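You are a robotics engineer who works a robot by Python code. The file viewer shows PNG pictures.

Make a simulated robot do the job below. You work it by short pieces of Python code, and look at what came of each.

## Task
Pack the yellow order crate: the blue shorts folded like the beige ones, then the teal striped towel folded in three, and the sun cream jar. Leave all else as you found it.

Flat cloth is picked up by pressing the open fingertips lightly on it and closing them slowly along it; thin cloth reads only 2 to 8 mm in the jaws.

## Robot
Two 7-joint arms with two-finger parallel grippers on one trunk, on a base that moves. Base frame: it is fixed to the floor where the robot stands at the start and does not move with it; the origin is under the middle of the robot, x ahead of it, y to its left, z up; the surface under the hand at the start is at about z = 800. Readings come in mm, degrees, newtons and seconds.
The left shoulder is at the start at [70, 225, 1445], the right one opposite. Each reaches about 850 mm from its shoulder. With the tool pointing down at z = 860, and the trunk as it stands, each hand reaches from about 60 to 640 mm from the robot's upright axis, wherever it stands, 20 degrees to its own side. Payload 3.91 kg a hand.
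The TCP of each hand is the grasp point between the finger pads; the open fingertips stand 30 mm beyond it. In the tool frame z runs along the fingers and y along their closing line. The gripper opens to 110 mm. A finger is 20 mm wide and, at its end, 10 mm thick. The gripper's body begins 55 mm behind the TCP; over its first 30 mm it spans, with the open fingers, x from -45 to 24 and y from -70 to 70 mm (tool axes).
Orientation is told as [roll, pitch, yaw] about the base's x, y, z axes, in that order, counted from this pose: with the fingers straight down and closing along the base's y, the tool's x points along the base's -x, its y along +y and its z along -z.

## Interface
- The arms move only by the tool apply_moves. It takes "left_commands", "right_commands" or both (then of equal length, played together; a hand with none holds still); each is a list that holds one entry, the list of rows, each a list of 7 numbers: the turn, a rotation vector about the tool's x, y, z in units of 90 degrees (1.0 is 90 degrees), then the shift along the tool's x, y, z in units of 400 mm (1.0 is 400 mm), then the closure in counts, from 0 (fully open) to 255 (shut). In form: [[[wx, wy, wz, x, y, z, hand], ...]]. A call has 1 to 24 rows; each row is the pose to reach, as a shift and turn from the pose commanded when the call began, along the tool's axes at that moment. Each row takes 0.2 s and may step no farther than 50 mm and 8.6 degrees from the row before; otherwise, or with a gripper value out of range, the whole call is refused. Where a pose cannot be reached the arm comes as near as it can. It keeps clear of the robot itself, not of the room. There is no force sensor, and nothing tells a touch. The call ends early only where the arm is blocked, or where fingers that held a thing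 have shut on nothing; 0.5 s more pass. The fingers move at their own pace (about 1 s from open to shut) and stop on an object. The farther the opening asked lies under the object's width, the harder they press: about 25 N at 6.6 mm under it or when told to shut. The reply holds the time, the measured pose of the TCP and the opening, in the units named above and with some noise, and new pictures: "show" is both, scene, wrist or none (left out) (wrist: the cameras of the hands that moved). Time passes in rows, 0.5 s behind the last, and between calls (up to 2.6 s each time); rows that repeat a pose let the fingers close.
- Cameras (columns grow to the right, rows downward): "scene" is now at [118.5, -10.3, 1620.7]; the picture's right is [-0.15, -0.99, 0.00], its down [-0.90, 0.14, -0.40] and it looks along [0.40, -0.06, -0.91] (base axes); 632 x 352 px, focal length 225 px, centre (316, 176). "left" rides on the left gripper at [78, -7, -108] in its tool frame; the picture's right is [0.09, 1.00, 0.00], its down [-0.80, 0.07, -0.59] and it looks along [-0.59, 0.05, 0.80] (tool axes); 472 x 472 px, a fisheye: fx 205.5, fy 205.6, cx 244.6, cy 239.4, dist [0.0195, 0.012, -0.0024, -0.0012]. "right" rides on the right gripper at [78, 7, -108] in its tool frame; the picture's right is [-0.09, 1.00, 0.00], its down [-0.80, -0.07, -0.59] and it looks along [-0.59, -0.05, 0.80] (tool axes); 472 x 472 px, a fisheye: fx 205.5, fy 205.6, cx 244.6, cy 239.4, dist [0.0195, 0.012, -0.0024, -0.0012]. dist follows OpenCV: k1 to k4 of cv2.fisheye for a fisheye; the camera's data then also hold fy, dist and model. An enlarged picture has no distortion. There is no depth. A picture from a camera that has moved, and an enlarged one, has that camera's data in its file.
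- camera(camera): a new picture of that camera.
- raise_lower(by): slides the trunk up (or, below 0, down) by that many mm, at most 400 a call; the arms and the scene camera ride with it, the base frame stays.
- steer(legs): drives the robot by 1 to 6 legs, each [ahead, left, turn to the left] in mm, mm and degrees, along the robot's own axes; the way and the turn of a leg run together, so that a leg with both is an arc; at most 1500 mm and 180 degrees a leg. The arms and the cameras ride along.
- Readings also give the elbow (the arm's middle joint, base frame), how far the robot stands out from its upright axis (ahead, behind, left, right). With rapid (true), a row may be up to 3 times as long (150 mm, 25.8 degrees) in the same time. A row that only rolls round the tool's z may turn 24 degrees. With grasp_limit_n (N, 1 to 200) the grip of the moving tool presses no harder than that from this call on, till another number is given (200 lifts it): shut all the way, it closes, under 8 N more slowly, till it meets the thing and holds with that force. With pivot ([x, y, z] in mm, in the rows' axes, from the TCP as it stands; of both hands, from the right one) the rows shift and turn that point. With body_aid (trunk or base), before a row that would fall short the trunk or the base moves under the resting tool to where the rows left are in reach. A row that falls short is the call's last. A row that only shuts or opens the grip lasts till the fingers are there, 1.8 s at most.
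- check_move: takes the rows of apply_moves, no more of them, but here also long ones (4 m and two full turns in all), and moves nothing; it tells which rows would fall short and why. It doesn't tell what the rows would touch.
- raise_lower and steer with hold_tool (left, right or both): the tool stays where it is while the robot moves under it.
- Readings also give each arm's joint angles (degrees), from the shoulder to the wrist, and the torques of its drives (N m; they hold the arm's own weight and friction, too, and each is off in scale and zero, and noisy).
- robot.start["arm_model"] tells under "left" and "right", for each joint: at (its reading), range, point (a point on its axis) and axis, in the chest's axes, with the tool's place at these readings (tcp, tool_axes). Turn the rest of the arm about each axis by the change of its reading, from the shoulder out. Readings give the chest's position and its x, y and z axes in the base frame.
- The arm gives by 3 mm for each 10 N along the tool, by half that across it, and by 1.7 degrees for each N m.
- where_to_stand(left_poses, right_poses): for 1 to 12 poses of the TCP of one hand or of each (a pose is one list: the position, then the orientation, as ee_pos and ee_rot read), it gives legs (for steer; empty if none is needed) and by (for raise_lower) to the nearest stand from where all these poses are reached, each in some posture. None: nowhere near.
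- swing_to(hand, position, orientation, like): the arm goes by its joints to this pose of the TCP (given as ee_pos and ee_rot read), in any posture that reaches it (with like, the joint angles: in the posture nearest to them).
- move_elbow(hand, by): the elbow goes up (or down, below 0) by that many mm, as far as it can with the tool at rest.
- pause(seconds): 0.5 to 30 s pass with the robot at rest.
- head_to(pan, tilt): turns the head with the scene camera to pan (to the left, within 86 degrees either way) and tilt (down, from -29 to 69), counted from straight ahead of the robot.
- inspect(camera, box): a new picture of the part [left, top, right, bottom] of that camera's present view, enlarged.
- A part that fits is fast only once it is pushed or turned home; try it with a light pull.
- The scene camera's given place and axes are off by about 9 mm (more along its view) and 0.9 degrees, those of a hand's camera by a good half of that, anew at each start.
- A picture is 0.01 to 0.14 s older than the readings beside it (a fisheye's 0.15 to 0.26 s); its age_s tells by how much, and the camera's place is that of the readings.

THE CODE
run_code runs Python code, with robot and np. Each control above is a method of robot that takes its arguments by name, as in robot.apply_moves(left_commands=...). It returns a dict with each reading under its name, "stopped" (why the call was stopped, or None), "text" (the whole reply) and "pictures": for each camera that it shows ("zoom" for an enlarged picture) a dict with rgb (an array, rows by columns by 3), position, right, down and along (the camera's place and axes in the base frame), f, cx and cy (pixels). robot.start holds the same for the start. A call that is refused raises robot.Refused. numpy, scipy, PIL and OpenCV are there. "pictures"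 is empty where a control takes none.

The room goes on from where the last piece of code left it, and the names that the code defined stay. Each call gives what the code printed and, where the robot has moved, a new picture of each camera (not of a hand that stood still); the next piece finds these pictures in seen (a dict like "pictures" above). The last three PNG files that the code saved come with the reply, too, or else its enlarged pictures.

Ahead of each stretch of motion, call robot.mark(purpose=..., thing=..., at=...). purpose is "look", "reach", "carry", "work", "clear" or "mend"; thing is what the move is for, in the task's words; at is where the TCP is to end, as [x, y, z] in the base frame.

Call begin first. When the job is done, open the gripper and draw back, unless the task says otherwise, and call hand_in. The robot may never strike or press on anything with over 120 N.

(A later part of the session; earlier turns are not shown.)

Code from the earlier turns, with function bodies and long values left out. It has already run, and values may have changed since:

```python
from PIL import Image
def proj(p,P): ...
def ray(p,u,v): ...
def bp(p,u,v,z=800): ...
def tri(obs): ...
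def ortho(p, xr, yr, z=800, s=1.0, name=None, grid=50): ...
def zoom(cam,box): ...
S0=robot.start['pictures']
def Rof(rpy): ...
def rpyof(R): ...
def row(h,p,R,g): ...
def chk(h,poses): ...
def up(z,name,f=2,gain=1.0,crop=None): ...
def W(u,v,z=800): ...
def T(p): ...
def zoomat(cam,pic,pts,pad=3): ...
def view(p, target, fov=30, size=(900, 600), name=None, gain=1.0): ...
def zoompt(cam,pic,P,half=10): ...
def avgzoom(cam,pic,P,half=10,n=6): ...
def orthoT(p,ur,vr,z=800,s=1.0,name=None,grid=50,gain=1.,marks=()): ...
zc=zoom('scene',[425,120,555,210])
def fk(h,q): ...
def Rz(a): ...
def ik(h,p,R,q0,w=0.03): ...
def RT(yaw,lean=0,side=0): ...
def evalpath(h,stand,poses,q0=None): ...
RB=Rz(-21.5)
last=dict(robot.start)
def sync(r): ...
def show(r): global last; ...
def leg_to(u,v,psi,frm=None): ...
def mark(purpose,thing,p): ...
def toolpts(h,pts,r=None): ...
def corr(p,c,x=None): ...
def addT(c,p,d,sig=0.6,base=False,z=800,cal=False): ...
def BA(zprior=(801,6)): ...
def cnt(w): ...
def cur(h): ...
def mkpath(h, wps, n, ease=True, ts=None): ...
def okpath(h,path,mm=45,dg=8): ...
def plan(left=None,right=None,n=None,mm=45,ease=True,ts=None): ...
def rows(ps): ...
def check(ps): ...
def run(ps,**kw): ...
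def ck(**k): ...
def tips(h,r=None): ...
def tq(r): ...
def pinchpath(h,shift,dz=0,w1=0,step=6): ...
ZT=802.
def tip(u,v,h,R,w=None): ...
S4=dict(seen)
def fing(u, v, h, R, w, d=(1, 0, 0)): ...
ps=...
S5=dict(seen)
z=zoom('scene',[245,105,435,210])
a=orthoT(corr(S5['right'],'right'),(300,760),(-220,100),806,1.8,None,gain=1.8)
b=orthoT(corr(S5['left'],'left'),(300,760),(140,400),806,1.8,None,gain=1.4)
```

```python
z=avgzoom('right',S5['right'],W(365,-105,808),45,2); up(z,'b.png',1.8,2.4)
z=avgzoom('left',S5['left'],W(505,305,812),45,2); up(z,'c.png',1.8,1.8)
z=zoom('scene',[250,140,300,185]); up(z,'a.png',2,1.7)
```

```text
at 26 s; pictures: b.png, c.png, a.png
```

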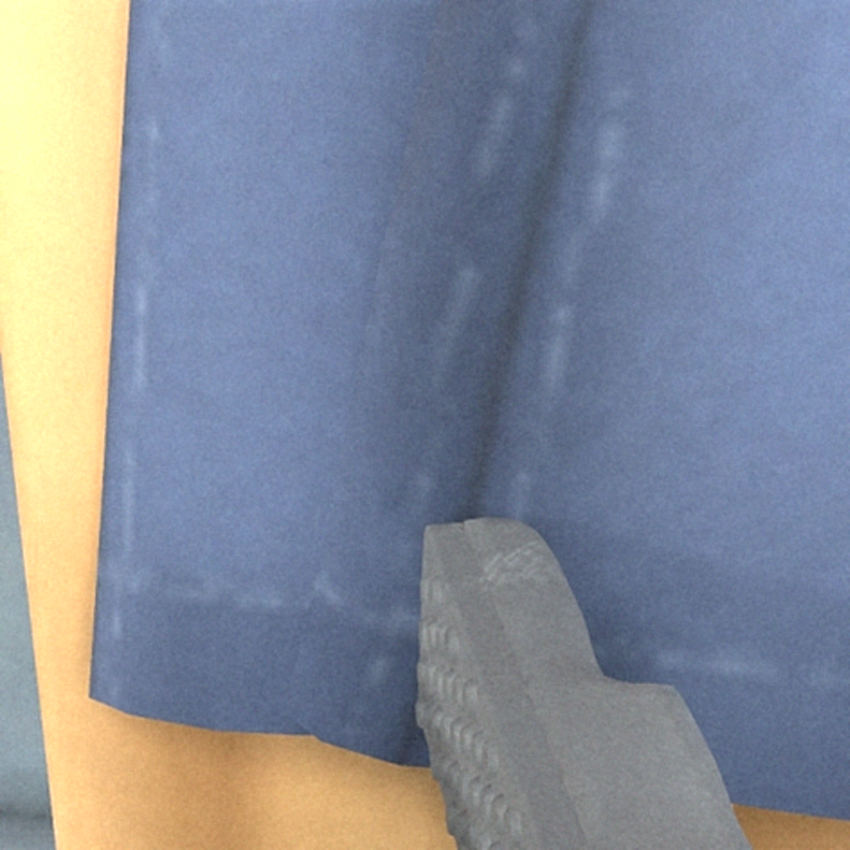

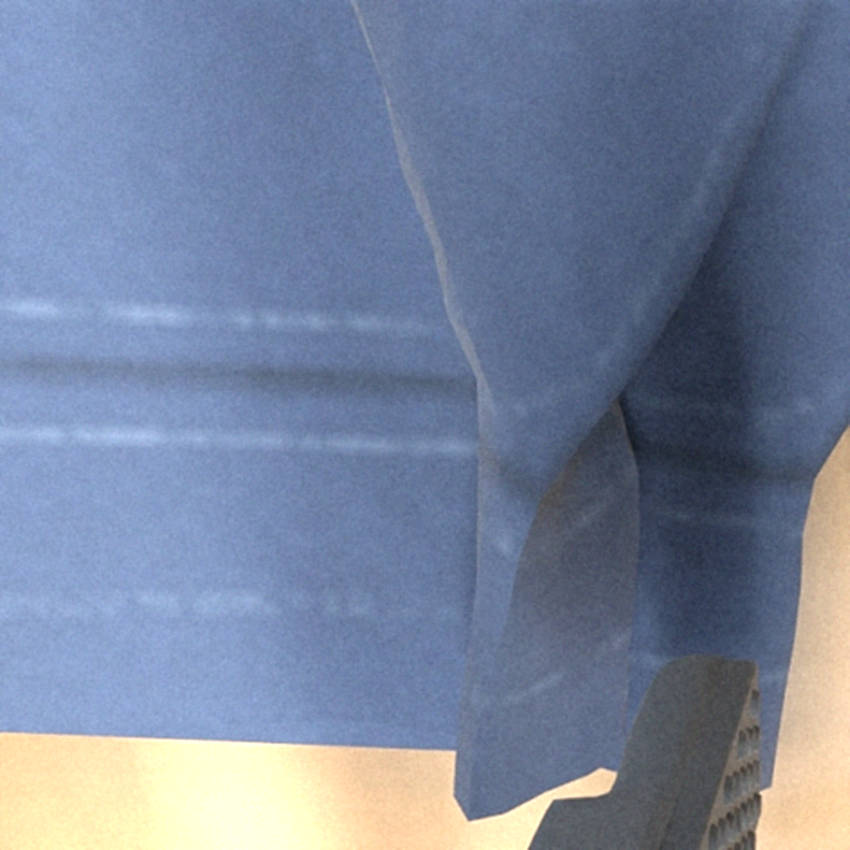

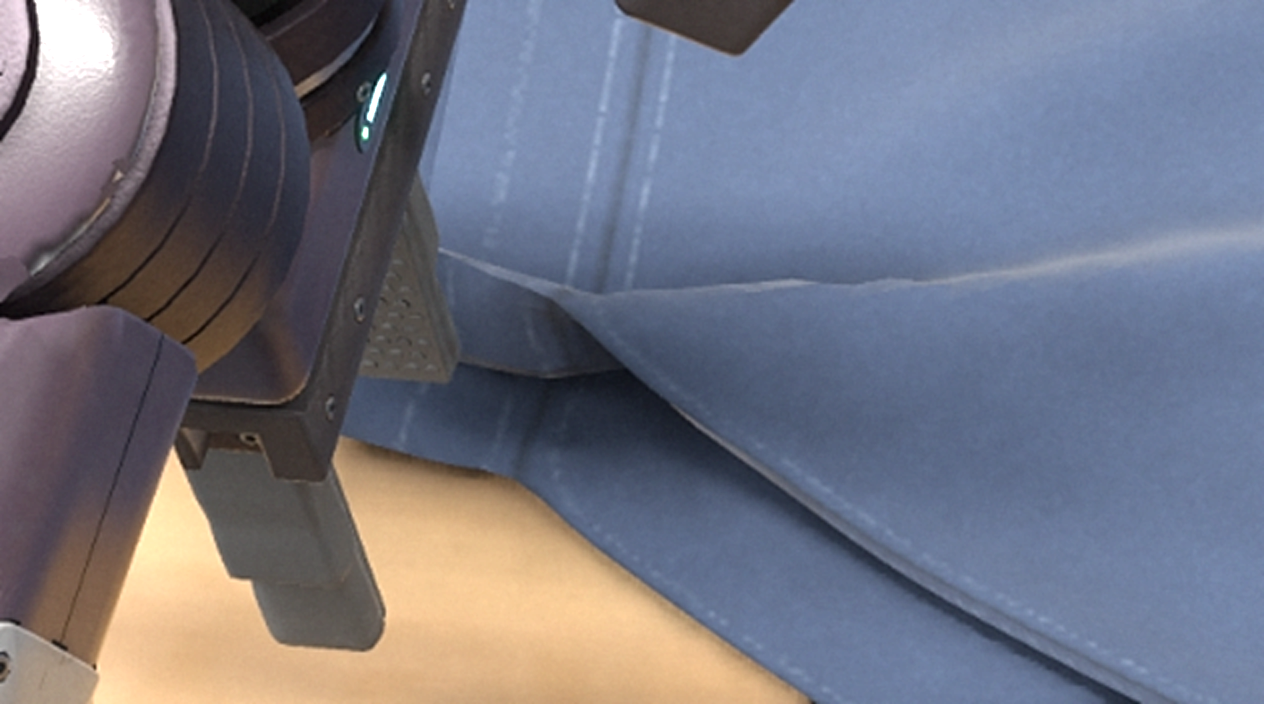

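```python
ps=plan(left=[fing(492,319,46,RT(90,-8),55),fing(528,316,40,RT(90,-8),55),fing(535,315,12,RT(90,-9),55),fing(510,315,9.5,RT(90,-10),55),fing(485,315,9,RT(90,-10),55),fing(460,315,9,RT(90,-10),55),fing(448,315,40,RT(90,-6),55)],n=14,ease=False)
if check(ps):
    mark('mend','blue shorts',tuple(ps['left'][-1][0]))
    r=run(ps)
    z=zoom('scene',[245,105,435,210]); orthoT(corr(z,'scene'),(330,760),(-220,400),806,1.8,'c.png',gain=1.5);
```

```text
check: 14 rows; left hand would fall short: row 1 (row 1: joint 6 at its end (1 is at the shoulder); short by 8.0 mm and 0.0 degrees; another posture of the arm reaches the last pose; with body_aid the robot looks for a place from which the rows are in reach)
at 26 s; pictures: scene
```

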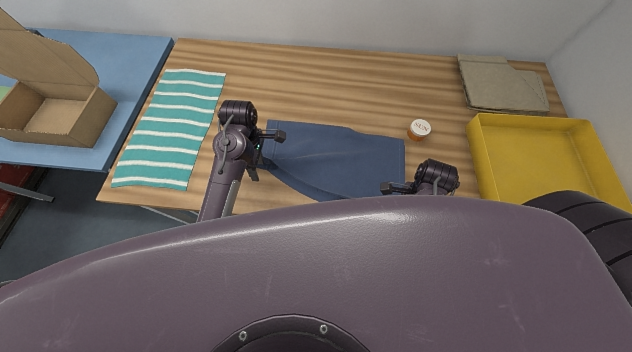

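```python
ps=plan(left=[fing(484,320,40,RT(90,0),55),fing(505,317,46,RT(90,1),55),fing(533,316,36,RT(90,0),55),fing(535,315,12,RT(90,-4),55),fing(510,315,9,RT(90,-5),55),fing(485,315,8.5,RT(90,-5),55),fing(460,315,8.5,RT(90,-5),55),fing(448,315,40,RT(90,0),55)],n=16,ease=False)
if check(ps):
    mark('mend','blue shorts',tuple(ps['left'][-1][0]))
    r=run(ps)
    z=zoom('scene',[245,105,435,210]); orthoT(corr(z,'scene'),(330,760),(-220,400),806,1.8,'c.png',gain=1.5);
```

```text
check: 16 rows; every row is in reach
left uvz [420.3 313.9 872.2] err [-0.2 -1.1  0.2] rpy [ 0.1  0.  90.2] w 53.1 q [-5.9, 4.1, -21.6, 114.3, 5.2, -107.4, 92.0] el [ 71. 351. 975.]
right uvz [ 346.3 -117.7  843. ] err [-0.3  0.3  1.3] rpy [-14.8   0.1 -89.8] w 53.1 q [-38.7, 6.6, 3.6, 130.5, 35.7, -109.8, 69.8] el [  49. -173. 1030.]
stand [ 81.2 104.3] 15.1 chest z 1274.7 t 29.5
at 29 s; pictures: scene, left, c.png
```

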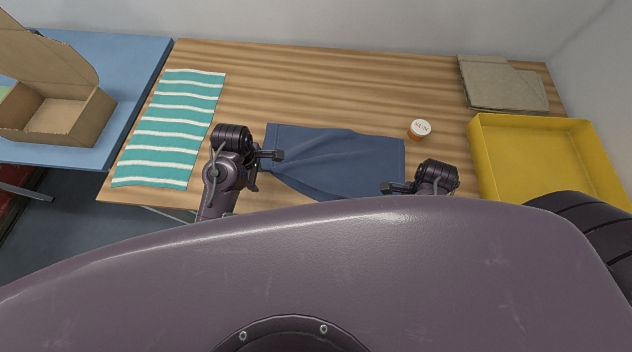

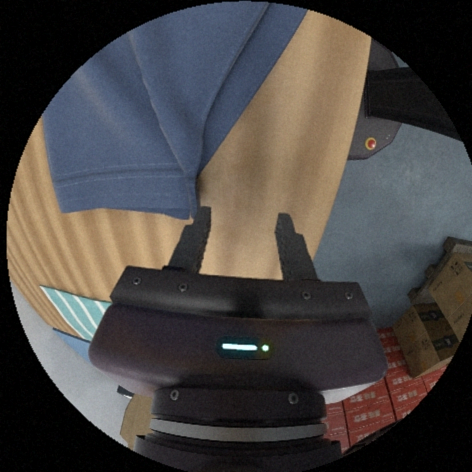

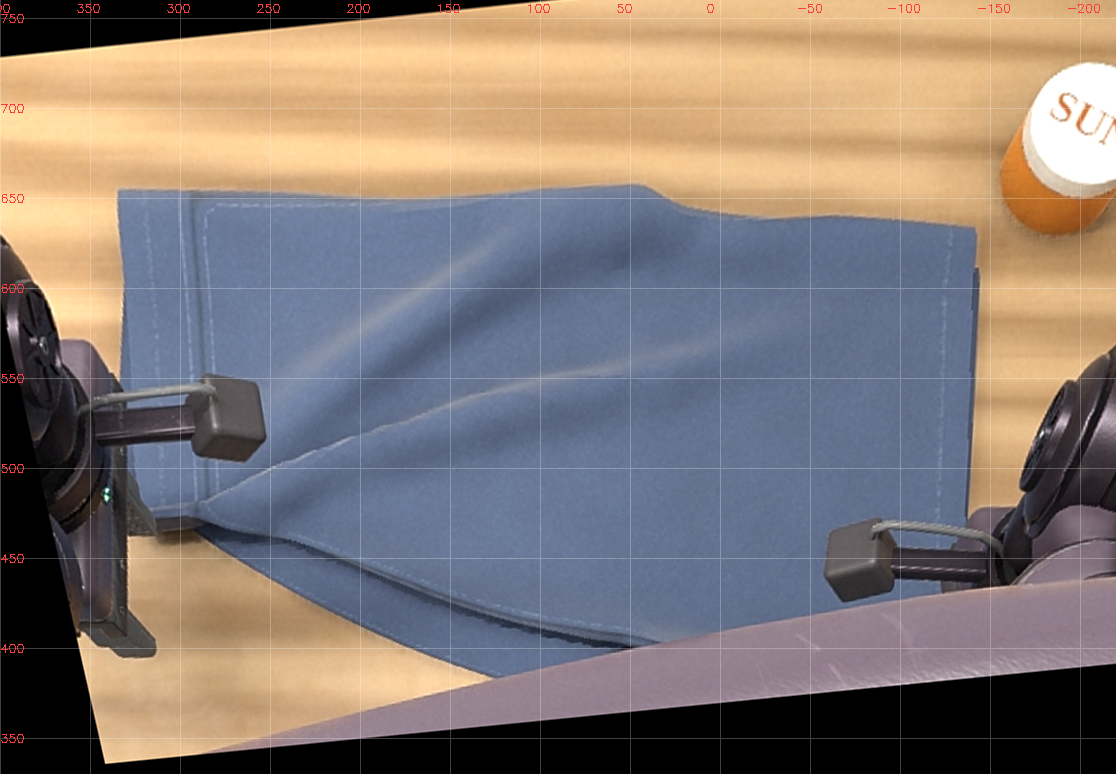

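```python
S6=dict(seen)
z=avgzoom('left',S6['left'],W(480,300,812),45,2); up(z,'b.png',1.8,1.8)
z=zoom('scene',[245,105,435,210]); up(z,'a.png',2,1.6)
z=zoom('scene',[245,145,295,190]); up(z,'c.png',2,1.7)
```

```text
at 29 s; pictures: b.png, a.png, c.png
```

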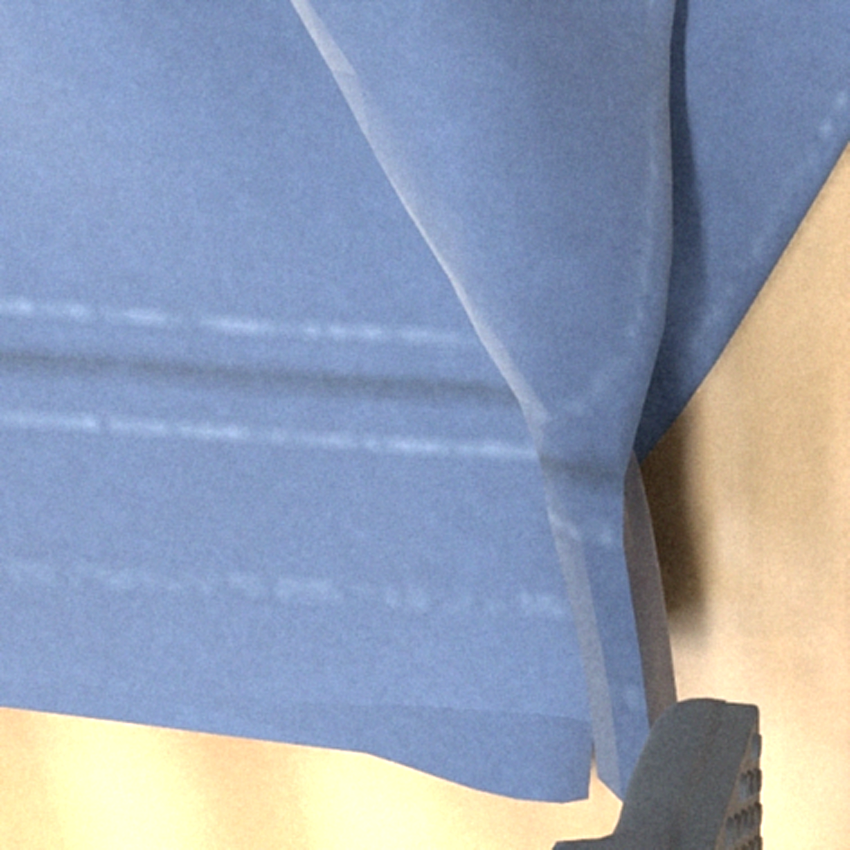

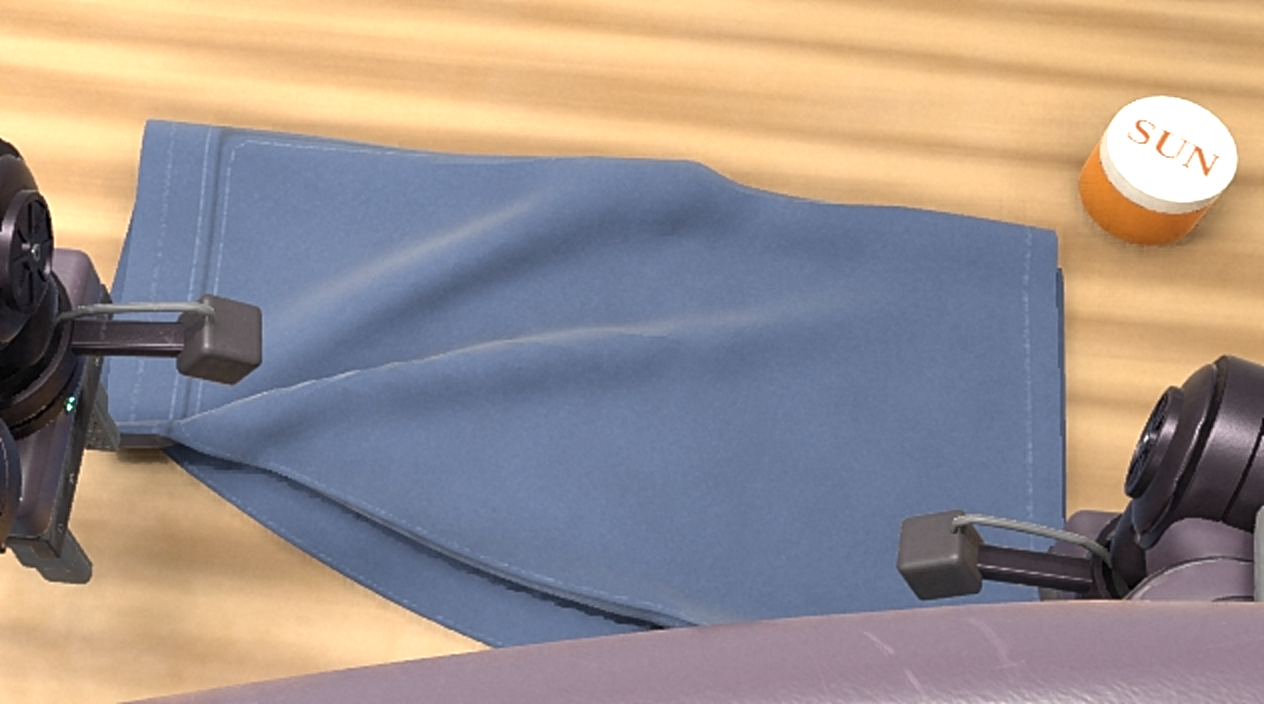

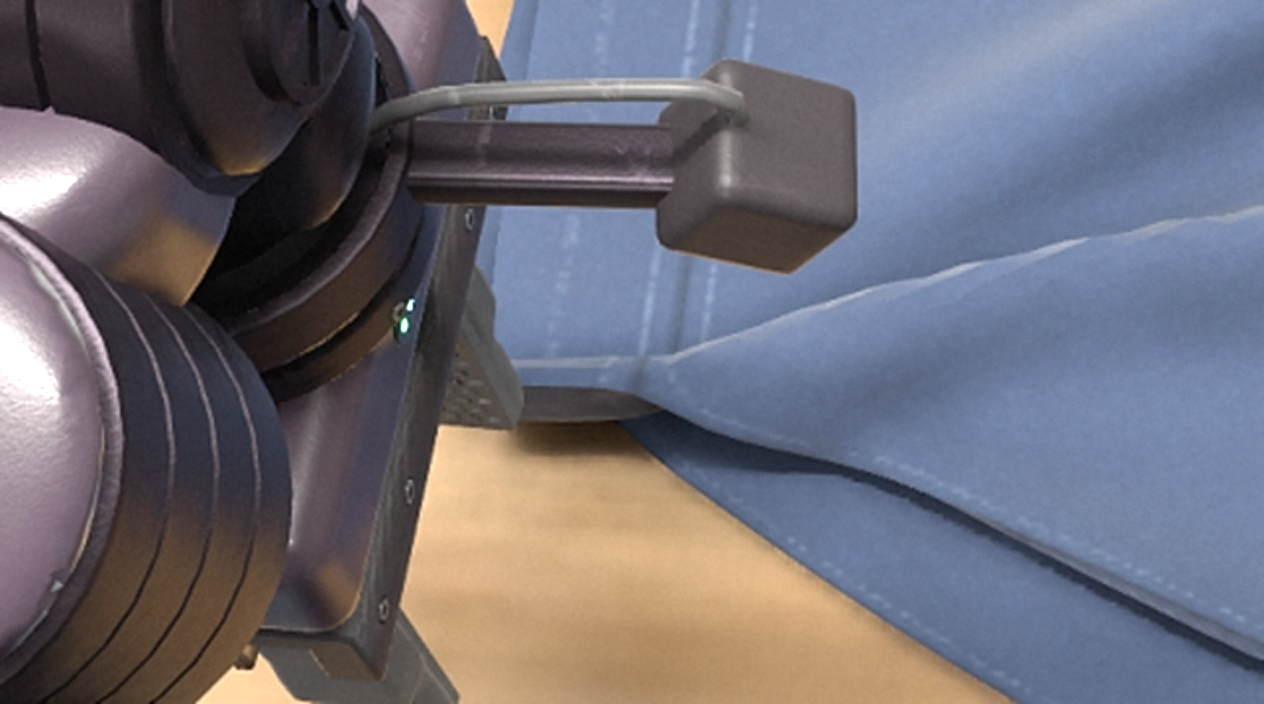

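```python
VF=84
Rw=[tip(352,-112,35,RT(-90,-10),50),tip(480,-40,60,RT(-90,-6),45),tip(641,VF,45,RT(-90,-6),44)]
Lw=[tip(420,270,48,RT(90,1),60),tip(412,180,52,RT(90,3),66),tip(405,VF,45,RT(90,5),70)]
ps=plan(left=Lw,right=Rw); check(ps)
def chk2(Ls,Rs):
    t=robot.check_move(left_commands=[[row('left',W(*p),RB@R,0) for p,R,_ in Ls]],right_commands=[[row('right',W(*p),RB@R,0) for p,R,_ in Rs]])['text']; print(t)
# the later lift, in chest-relative heights (trunk goes up by 170 first)
def pair(c,ang,h,d=207,lean=0,splay=6,side=0):
    # ang: turn of the fold line from +u, clockwise negative; returns (left,right) poses
    A=Rz(ang); e=A@np.array([1.,0,0]); out=[]
    for s,yaw in((-1,90),(1,-90)):
        p=np.array([c[0],c[1],0])+s*e*d/2
        R=A@RT(yaw,-s*splay+side,lean)
        out.append(tip(p[0],p[1],h,R))
    return out
seq=[pair((518,VF),0,4),pair((518,VF),0,100),pair((540,VF),-20,150,lean=5),pair((570,VF),-50,200,lean=15)]
chk2(Lw+[s[0] for s in seq],Rw+[s[1] for s in seq])
```

```text
check: 16 rows; right hand would fall short: row 10, 11, 12, 13, 14 (row 10: joint 6 at its end (1 is at the shoulder); short by 18.0 mm and 0.0 degrees; another posture of the arm reaches the last pose; with body_aid the robot looks for a place from which the rows are in reach)
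left hand would fall short: row 3, 6, 7 (row 3: the arm would meet the other arm; short by 39.0 mm and 0.0 degrees; another posture of the arm reaches the last pose; with body_aid the robot looks for a place from which the rows are in reach)
right hand would fall short: row 2, 3, 5, 6, 7 (row 2: joint 6 at its end (1 is at the shoulder); short by 13.0 mm and 0.0 degrees; another posture of the arm reaches the last pose; with body_aid the robot looks for a place from which the rows are in reach)
at 29 s; pictures: scene
```

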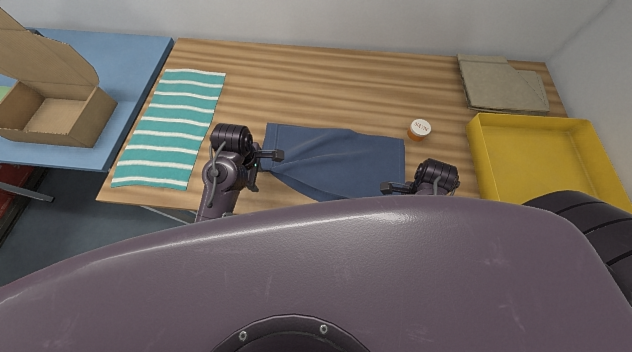

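```python
def stand_now():
    x,y,hd=last['robot x, y, heading']; p=T([x,y,0]); return (p[0],p[1],hd+21.5,last['chest position'][2])
def emu(stand,wps):
    s0=stand_now(); A=Rz(s0[2]-stand[2]); out=[]
    for p,R,w in wps:
        q=A@(np.array(p,float)-[stand[0],stand[1],0])+[s0[0],s0[1],s0[3]-stand[3]]
        out.append((q,A@R,w))
    return out
def pair(c,ang,h,d=207,lean=0,splay=6,side=0,w=None):
    A=Rz(ang); e=A@np.array([1.,0,0]); out=[]
    for s in(-1,1):
        p=np.array([c[0],c[1],0])+s*e*d/2
        R=A@RT(90,-s*splay+side,lean)
        out.append(tip(p[0],p[1],h,R,w))
    return out
print(pair((500,0),-90,0,lean=20)[0][1][:,2])
SA=(165,-190,50,1445); SB=(125,-380,-20,1445)
A=[pair((523,VF),0,50,236),pair((518,VF),0,4),pair((518,VF),0,120,lean=5),pair((530,VF+25),-8,250,lean=15),pair((550,VF+70),-20,365,lean=28)]
B=[pair((690,-570),-90,365,lean=25,side=10),pair((690,-570),-90,270,lean=20,side=14),pair((580,-570),-90,140,lean=18,side=14),pair((465,-570),-90,20,lean=18,side=14)]
print(B[-1][1])
for st in (SA,(165,-230,55,1445),(130,-190,45,1445)):
    print(st)
    chk2(emu(st,[a[0] for a in A])+emu(SB,[a[0] for a in B]),emu(st,[a[1] for a in A])+emu(SB,[a[1] for a in B]))
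```

```text
[ 0.34014652 -0.10452846 -0.93454489]
(array([ 455.81971013, -669.32480697,  850.25402699]), array([[-9.51056516e-01,  4.30068534e-02,  3.06009662e-01],
       [ 8.70671367e-18,  9.90268069e-01, -1.39173101e-01],
       [-3.09016994e-01, -1.32361485e-01, -9.41800900e-01]]), None)
(165, -190, 50, 1445)
left hand would fall short: row 7, 8 (row 7: the arm would meet the robot's body; short by 43.0 mm and 3.0 degrees; another posture of the arm reaches the last pose; with body_aid the robot looks for a place from which the rows are in reach)
right hand would fall short: row 4 (row 4: the arm would meet the robot's body; short by 92.0 mm and 12.0 degrees; another posture of the arm reaches the last pose; with body_aid the robot looks for a place from which the rows are in reach)
(165, -230, 55, 1445)
left hand would fall short: row 7, 8 (row 7: the arm would meet the robot's body; short by 46.0 mm and 3.0 degrees; another posture of the arm reaches the last pose; with body_aid the robot looks for a place from which the rows are in reach)
right hand would fall short: row 4 (row 4: the arm would meet the robot's body; short by 73.0 mm and 8.0 degrees; another posture of the arm reaches the last pose; with body_aid the robot looks for a place from which the rows are in reach)
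(130, -190, 45, 1445)
left hand would fall short: row 7, 8 (row 7: the arm would meet the robot's body; short by 44.0 mm and 3.0 degrees; another posture of the arm reaches the last pose; with body_aid the robot looks for a place from which the rows are in reach)
right hand would fall short: row 4, 5, 6, 7 (row 4: the arm would meet the robot's body; short by 76.0 mm and 8.0 degrees; another posture of the arm reaches the last pose; with body_aid the robot looks for a place from which the rows are in reach)
at 29 s; pictures: scene
```

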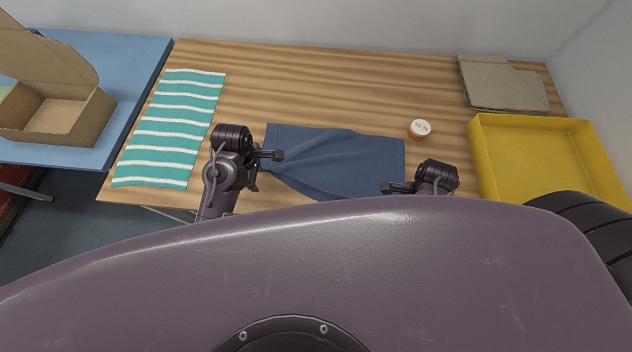

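```python
def pair(c,ang,h,d=207,lean=0,splay=6,side=0,w=None,yaws=(90,-90)):
    A=Rz(ang); e=A@np.array([1.,0,0]); out=[]
    for s,yaw in zip((-1,1),yaws):
        p=np.array([c[0],c[1],0])+s*e*d/2
        R=A@RT(yaw,-s*splay+side,lean)
        out.append(tip(p[0],p[1],h,R,w))
    return out
A=[pair((523,VF),0,50,236),pair((518,VF),0,4),pair((518,VF),0,120,lean=5),pair((530,VF+25),-8,250,lean=15),pair((550,VF+70),-20,365,lean=28)]
def Bs(l=18,sd=14): return [pair((690,-570),-90,365,lean=25,side=sd),pair((690,-570),-90,270,lean=20,side=sd),pair((580,-570),-90,140,lean=l,side=sd),pair((465,-570),-90,20,lean=l,side=sd)]
for sb,l,sd in [((125,-380,-20,1445),18,14),((125,-380,-30,1445),18,14),((80,-380,-20,1445),10,14),((125,-400,-10,1445),10,18),((125,-350,-30,1445),5,18)]:
    print(sb,l,sd); B=Bs(l,sd)
    chk2(emu(SA,[a[0] for a in A])+emu(sb,[a[0] for a in B]),emu(SA,[a[1] for a in A])+emu(sb,[a[1] for a in B]))
```

```text
(125, -380, -20, 1445) 18 14
left hand would fall short: row 7, 8, 9 (row 7: the arm would meet the robot's body; short by 47.0 mm and 2.0 degrees; another posture of the arm reaches the last pose; with body_aid the robot looks for a place from which the rows are in reach)
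(125, -380, -30, 1445) 18 14
left hand would fall short: row 7, 8, 9 (row 7: the arm would meet the robot's body; short by 46.0 mm and 2.0 degrees; another posture of the arm reaches the last pose; with body_aid the robot looks for a place from which the rows are in reach)
right hand would fall short: row 7 (row 7: the arm would meet the robot's body; short by 68.0 mm and 4.0 degrees; another posture of the arm reaches the last pose; with body_aid the robot looks for a place from which the rows are in reach)
(80, -380, -20, 1445) 10 14
left hand would fall short: row 7, 8, 9 (row 7: the arm would meet the robot's body; short by 93.0 mm and 5.0 degrees; another posture of the arm reaches the last pose; with body_aid the robot looks for a place from which the rows are in reach)
(125, -400, -10, 1445) 10 18
left hand would fall short: row 6, 7, 8, 9 (row 6: the arm would meet the robot's body; short by 32.0 mm and 8.0 degrees; another posture of the arm reaches the last pose; with body_aid the robot looks for a place from which the rows are in reach)
(125, -350, -30, 1445) 5 18
left hand would fall short: row 7, 8, 9 (row 7: the arm would meet the robot's body; short by 69.0 mm and 4.0 degrees; another posture of the arm reaches the last pose; with body_aid the robot looks for a place from which the rows are in reach)
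at 29 s; pictures: scene
```

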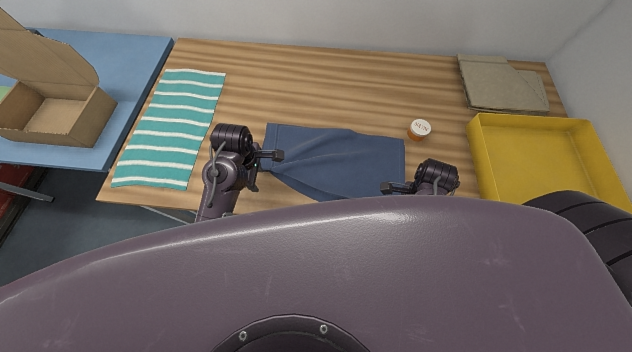

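```python
zc2=zoom('scene',[460,100,632,215]); up(zc2,'a.png',2,1.2)
up(zc,'b.png',2,1.2)
print(zc2['f'],zc['f'])
```

```text
687.9 879.0
at 29 s; pictures: a.png, b.png
```

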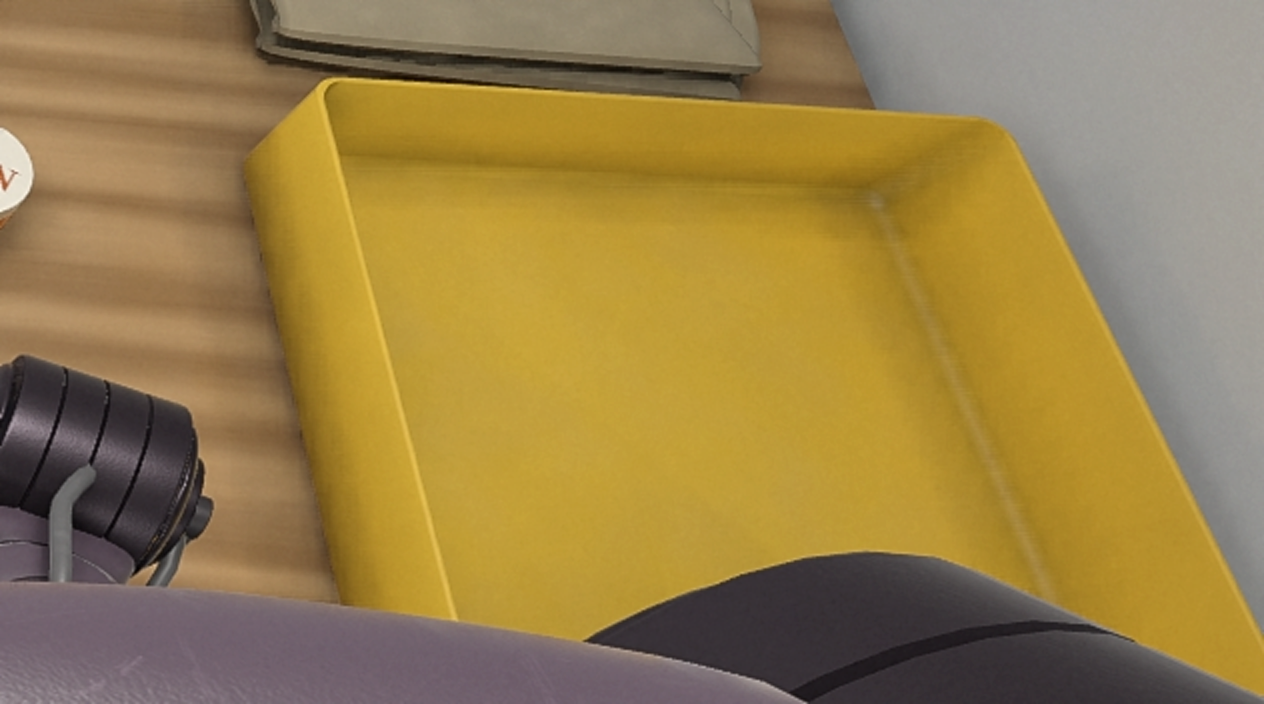

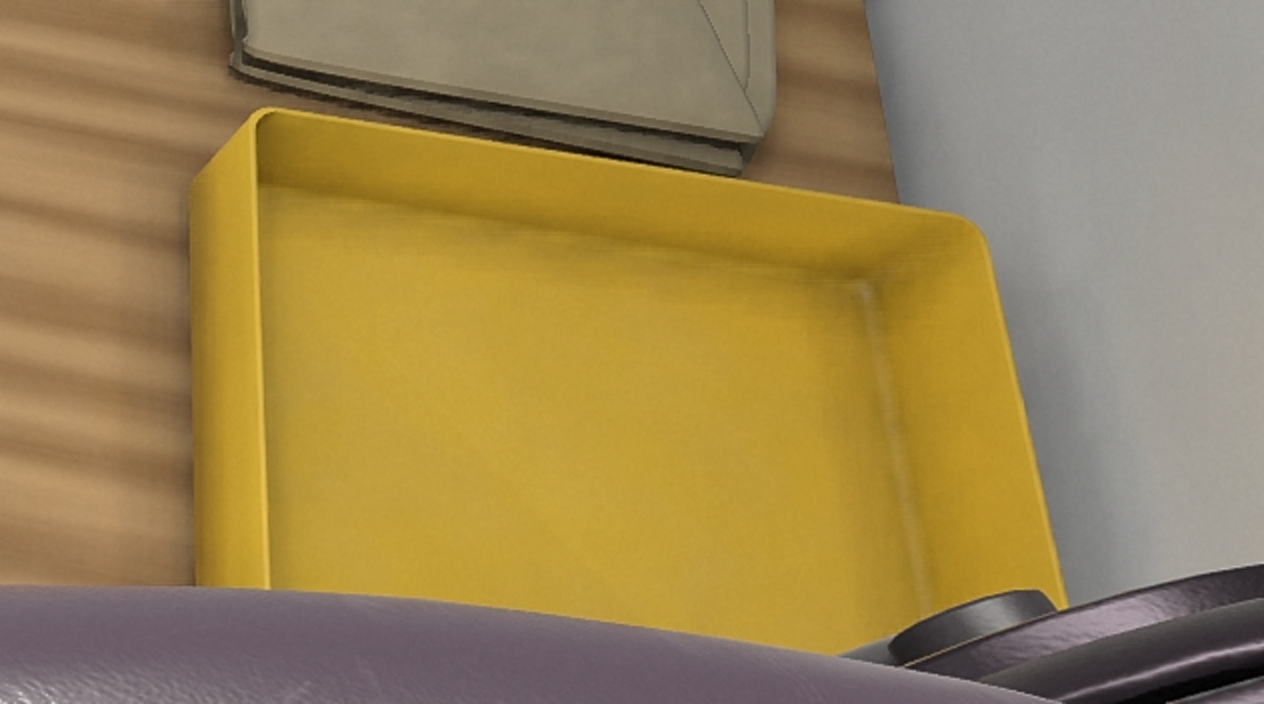

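```python
a=corr(zc2,'scene'); b=corr(zc,'scene')
for n,(p,q) in dict(rimFL=((325,82),(260,111)),rimFR=((1000,124),(975,219)),floorFR=((877,200),(864,287))).items():
    X,e=tri([(a,p[0]/2,p[1]/2),(b,q[0]/2,q[1]/2)]); print(n,np.round(T(X)),e)
for zr in (875,885):
    print(zr,[np.round(T(bp(a,x/2,y/2,zr))[:2]) for x,y in((325,82),(455,620),(1000,124),(1262,640),(650,96))])
print('outer bottom left',[np.round(T(bp(a,x/2,y/2,803))[:2]) for x,y in((245,175),(338,600))])
print('table right edge',[np.round(T(bp(a,x/2,y/2,800))[:2]) for x,y in((835,5),(875,105))])
im1=orthoT(corr(S0['right'],'right'),(280,800),(-560,-250),800,1.5,None,gain=1.5)
im2=orthoT(corr(S5['right'],'right'),(280,800),(-780,-250),800,1.5,None,gain=1.7)
Image.fromarray(np.hstack([im1,im2])).save('a.png')
```

```text
rimFL [ 717. -369.  868.] [array([ 0.3, -0. ]), array([-0.3, -0. ])]
rimFR [ 722. -715.  873.] [array([ 0.6, -1. ]), array([-0.6,  1.1])]
floorFR [ 712. -707.  816.] [array([ 0.5, -0.9]), array([-0.6,  0.9])]
875 [array([ 710., -363.]), array([ 413., -364.]), array([ 719., -711.]), array([ 439., -719.]), array([ 718., -533.])]
885 [array([ 701., -354.]), array([ 409., -355.]), array([ 709., -697.]), array([ 434., -705.]), array([ 709., -522.])]
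outer bottom left [array([ 702., -363.]), array([ 446., -367.])]
table right edge [array([ 870., -751.]), array([ 794., -749.])]
at 29 s; pictures: a.png
```

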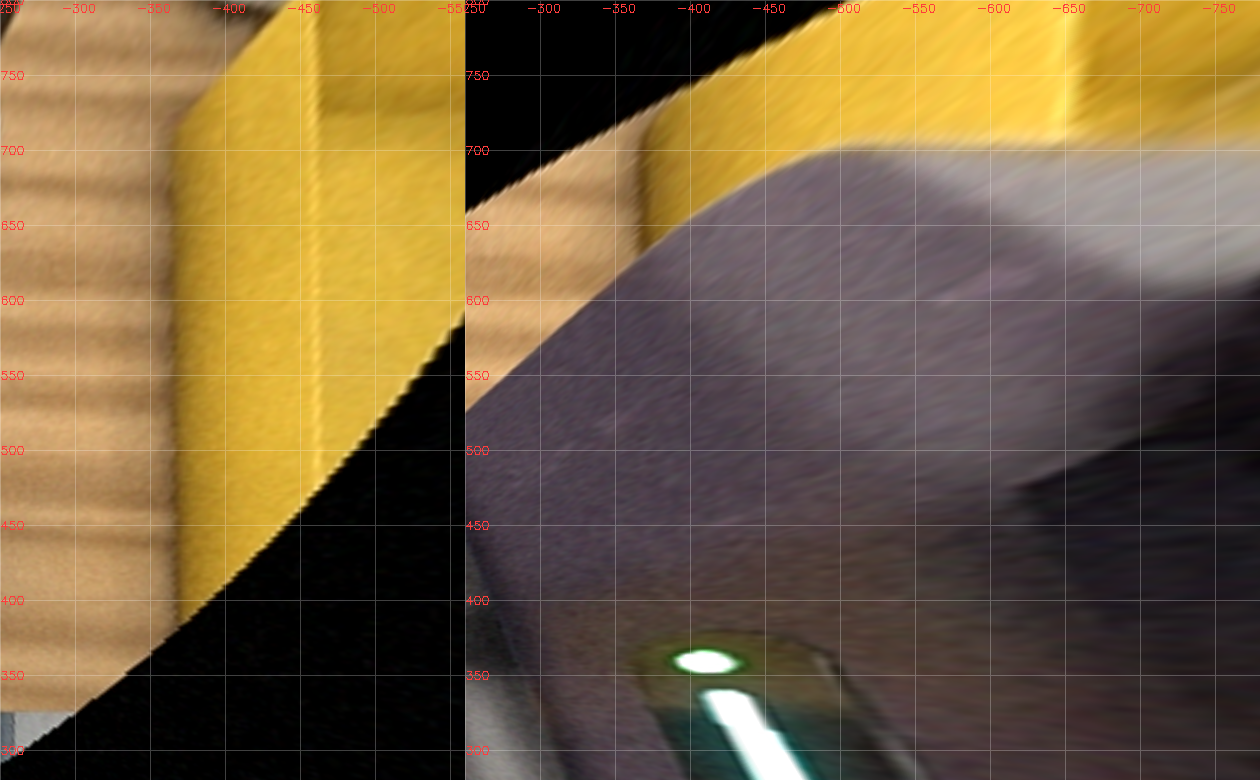

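```python
mark('clear','blue shorts',(346,-118,1013))
r=robot.raise_lower(by=170); sync(r); show(r)
mark('reach','blue shorts',(641,VF,836))
L=leg_to(165,-190,50); print(L)
r=robot.steer(legs=[L]); sync(r); show(r)
```

```text
left uvz [ 421.1  314.1 1041.6] err [0. 0. 0.] rpy [ 0.2  0.  90.1] w 53.1 q [-5.9, 4.0, -21.5, 114.2, 5.1, -107.3, 91.9] el [  71.  351. 1145.]
right uvz [ 347.2 -117.9 1010.8] err [0. 0. 0.] rpy [-15.    0.1 -89.8] w 53.4 q [-38.5, 7.1, 3.2, 130.0, 36.8, -109.8, 69.2] el [  51. -175. 1200.]
stand [ 81.2 104.3] 15.1 chest z 1444.8 t 32.1
[-89.1, -297.8, 34.9]
left uvz [ 322.6  181.  1041.6] err [0. 0. 0.] rpy [2.000e-01 1.000e-01 1.252e+02] w 53.1 q [-5.9, 4.0, -21.4, 114.2, 5.1, -107.4, 91.9] el [  17.    9. 1145.]
right uvz [ 509.7 -215.5 1011.7] err [0. 0. 0.] rpy [-15.    0.  -54.8] w 53.4 q [-38.5, 7.2, 3.2, 130.1, 36.8, -109.8, 69.3] el [ 300. -434. 1200.]
stand [ 162.2 -187.1] 49.7 chest z 1444.8 t 34.4
at 34 s; pictures: scene, right, left
```

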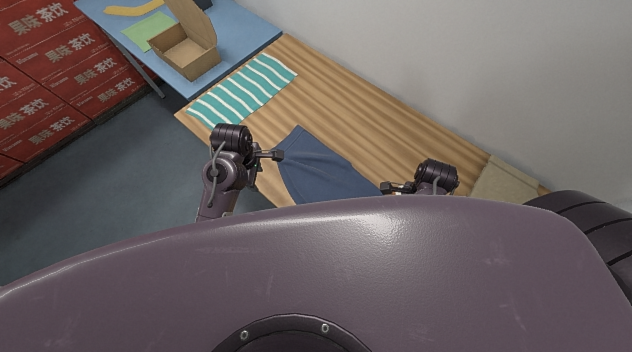

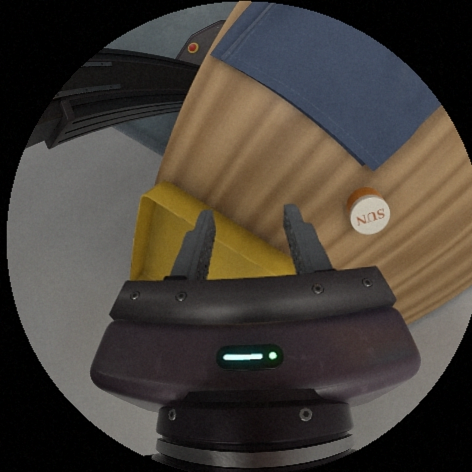

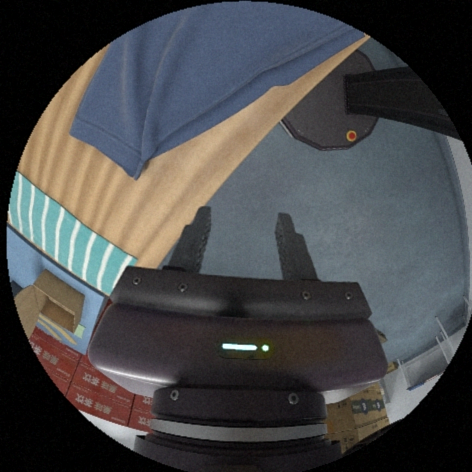

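```python
S7=dict(seen)
orthoT(corr(S7['left'],'left'),(300,720),(-200,400),804,1.8,'a.png',gain=1.3)
orthoT(corr(S7['right'],'right'),(300,760),(-620,0),802,1.8,'b.png',gain=1.6)
z=zoom('scene',[255,115,395,210]); orthoT(corr(z,'scene'),(330,760),(-220,400),806,1.8,'c.png',gain=1.4);
```

```text
at 34 s; pictures: a.png, b.png, c.png
```

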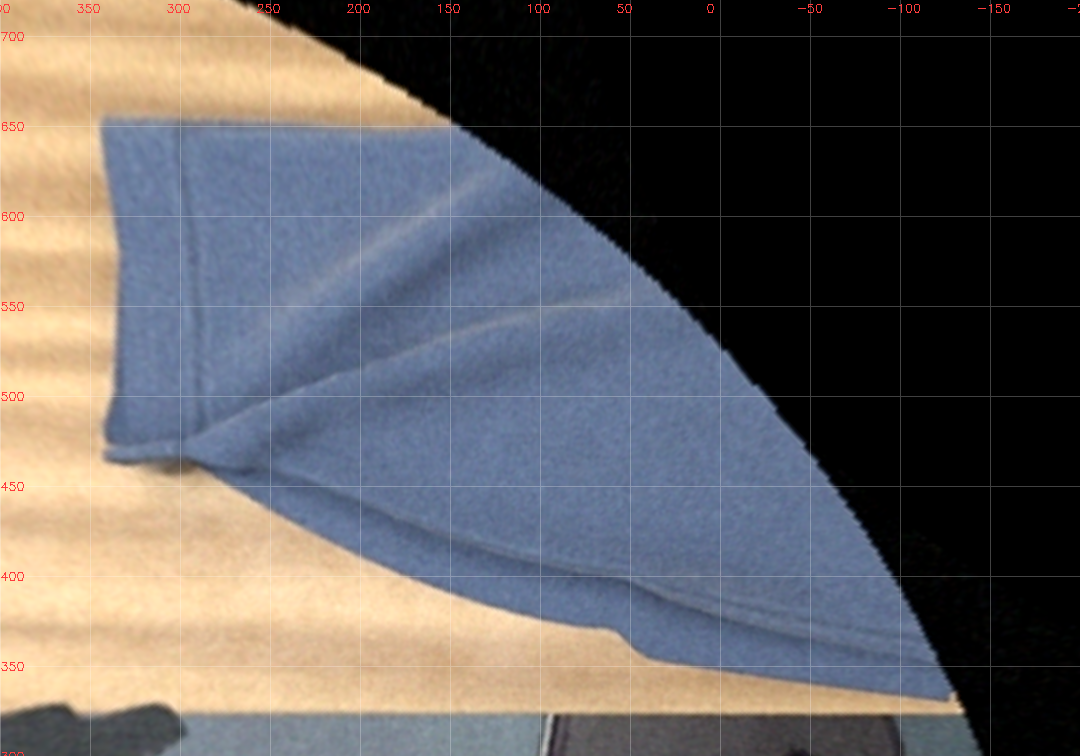

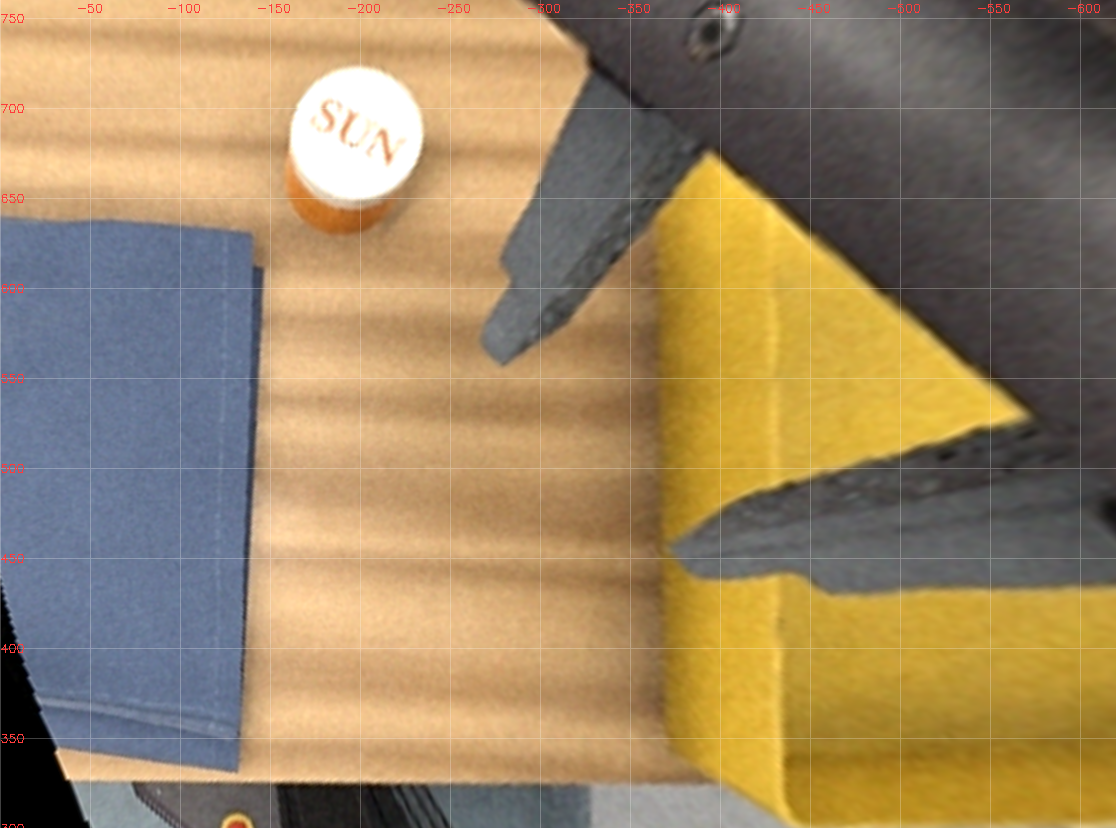

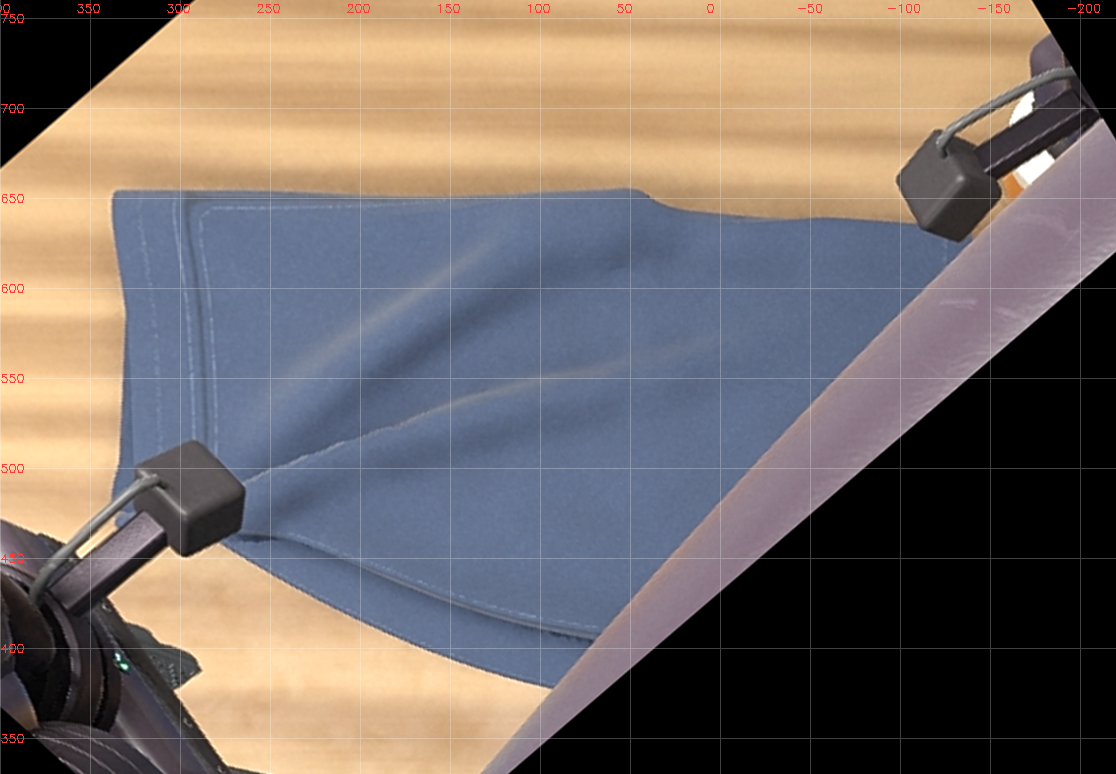

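```python
Rw=[tip(570,-80,140,RT(-72,-6),48),tip(622,40,85,RT(-85,-5),46),tip(638,VF,45,RT(-90,-6),46)]
Lw=[tip(360,140,150,RT(110,2),60),tip(392,100,90,RT(97,4),66),tip(404,VF,45,RT(90,5),70)]
ps=plan(left=Lw,right=Rw)
if check(ps):
    mark('reach','blue shorts',(638,VF,836))
    r=run(ps)
```

```text
check: 14 rows; every row is in reach
left uvz [402.4  82.5 877.2] err [ 1.  -1.5  0.3] rpy [-4.8  0.  90.3] w 69.0 q [-2.5, 1.8, -37.8, 84.1, -3.1, -76.1, 81.1] el [  39.   10. 1144.]
right uvz [643.   82.2 877.4] err [ 1.9 -1.8  0.6] rpy [ -6.    0.4 -89.7] w 47.4 q [20.1, -9.4, 5.5, 57.2, 31.8, -78.6, 107.0] el [ 422. -156. 1173.]
stand [ 162.3 -187.6] 49.7 chest z 1444.6 t 38.6
at 39 s; pictures: scene, right, left
```

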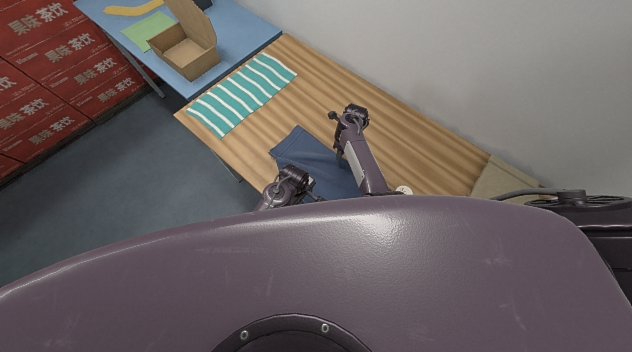

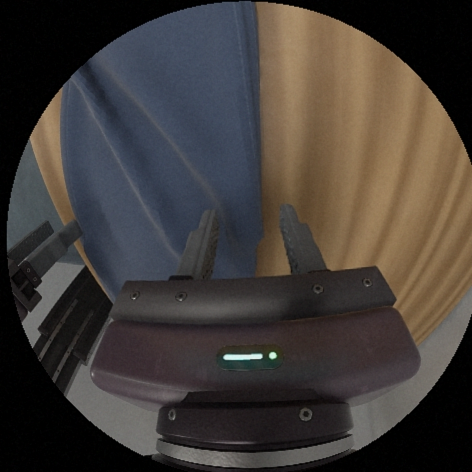

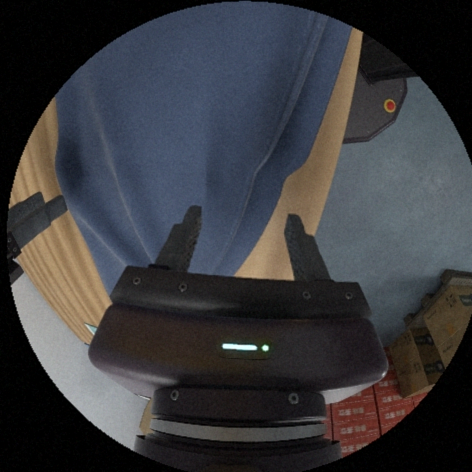

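```python
S8=dict(seen); sync(last)
a=orthoT(corr(S8['left'],'left'),(330,560),(-20,180),804,3,None,gain=1.5,marks=tips('left'))
b=orthoT(corr(S8['right'],'right'),(500,730),(0,200),808,3,None,gain=1.8,marks=tips('right'))
Image.fromarray(np.hstack([a,b])).save('a.png')
z=avgzoom('left',S8['left'],W(640,75,815),28,2); view(corr(z,'left'),W(630,75,815),35,(900,600),'b.png',1.8);
```

```text
at 39 s; pictures: a.png, b.png
```

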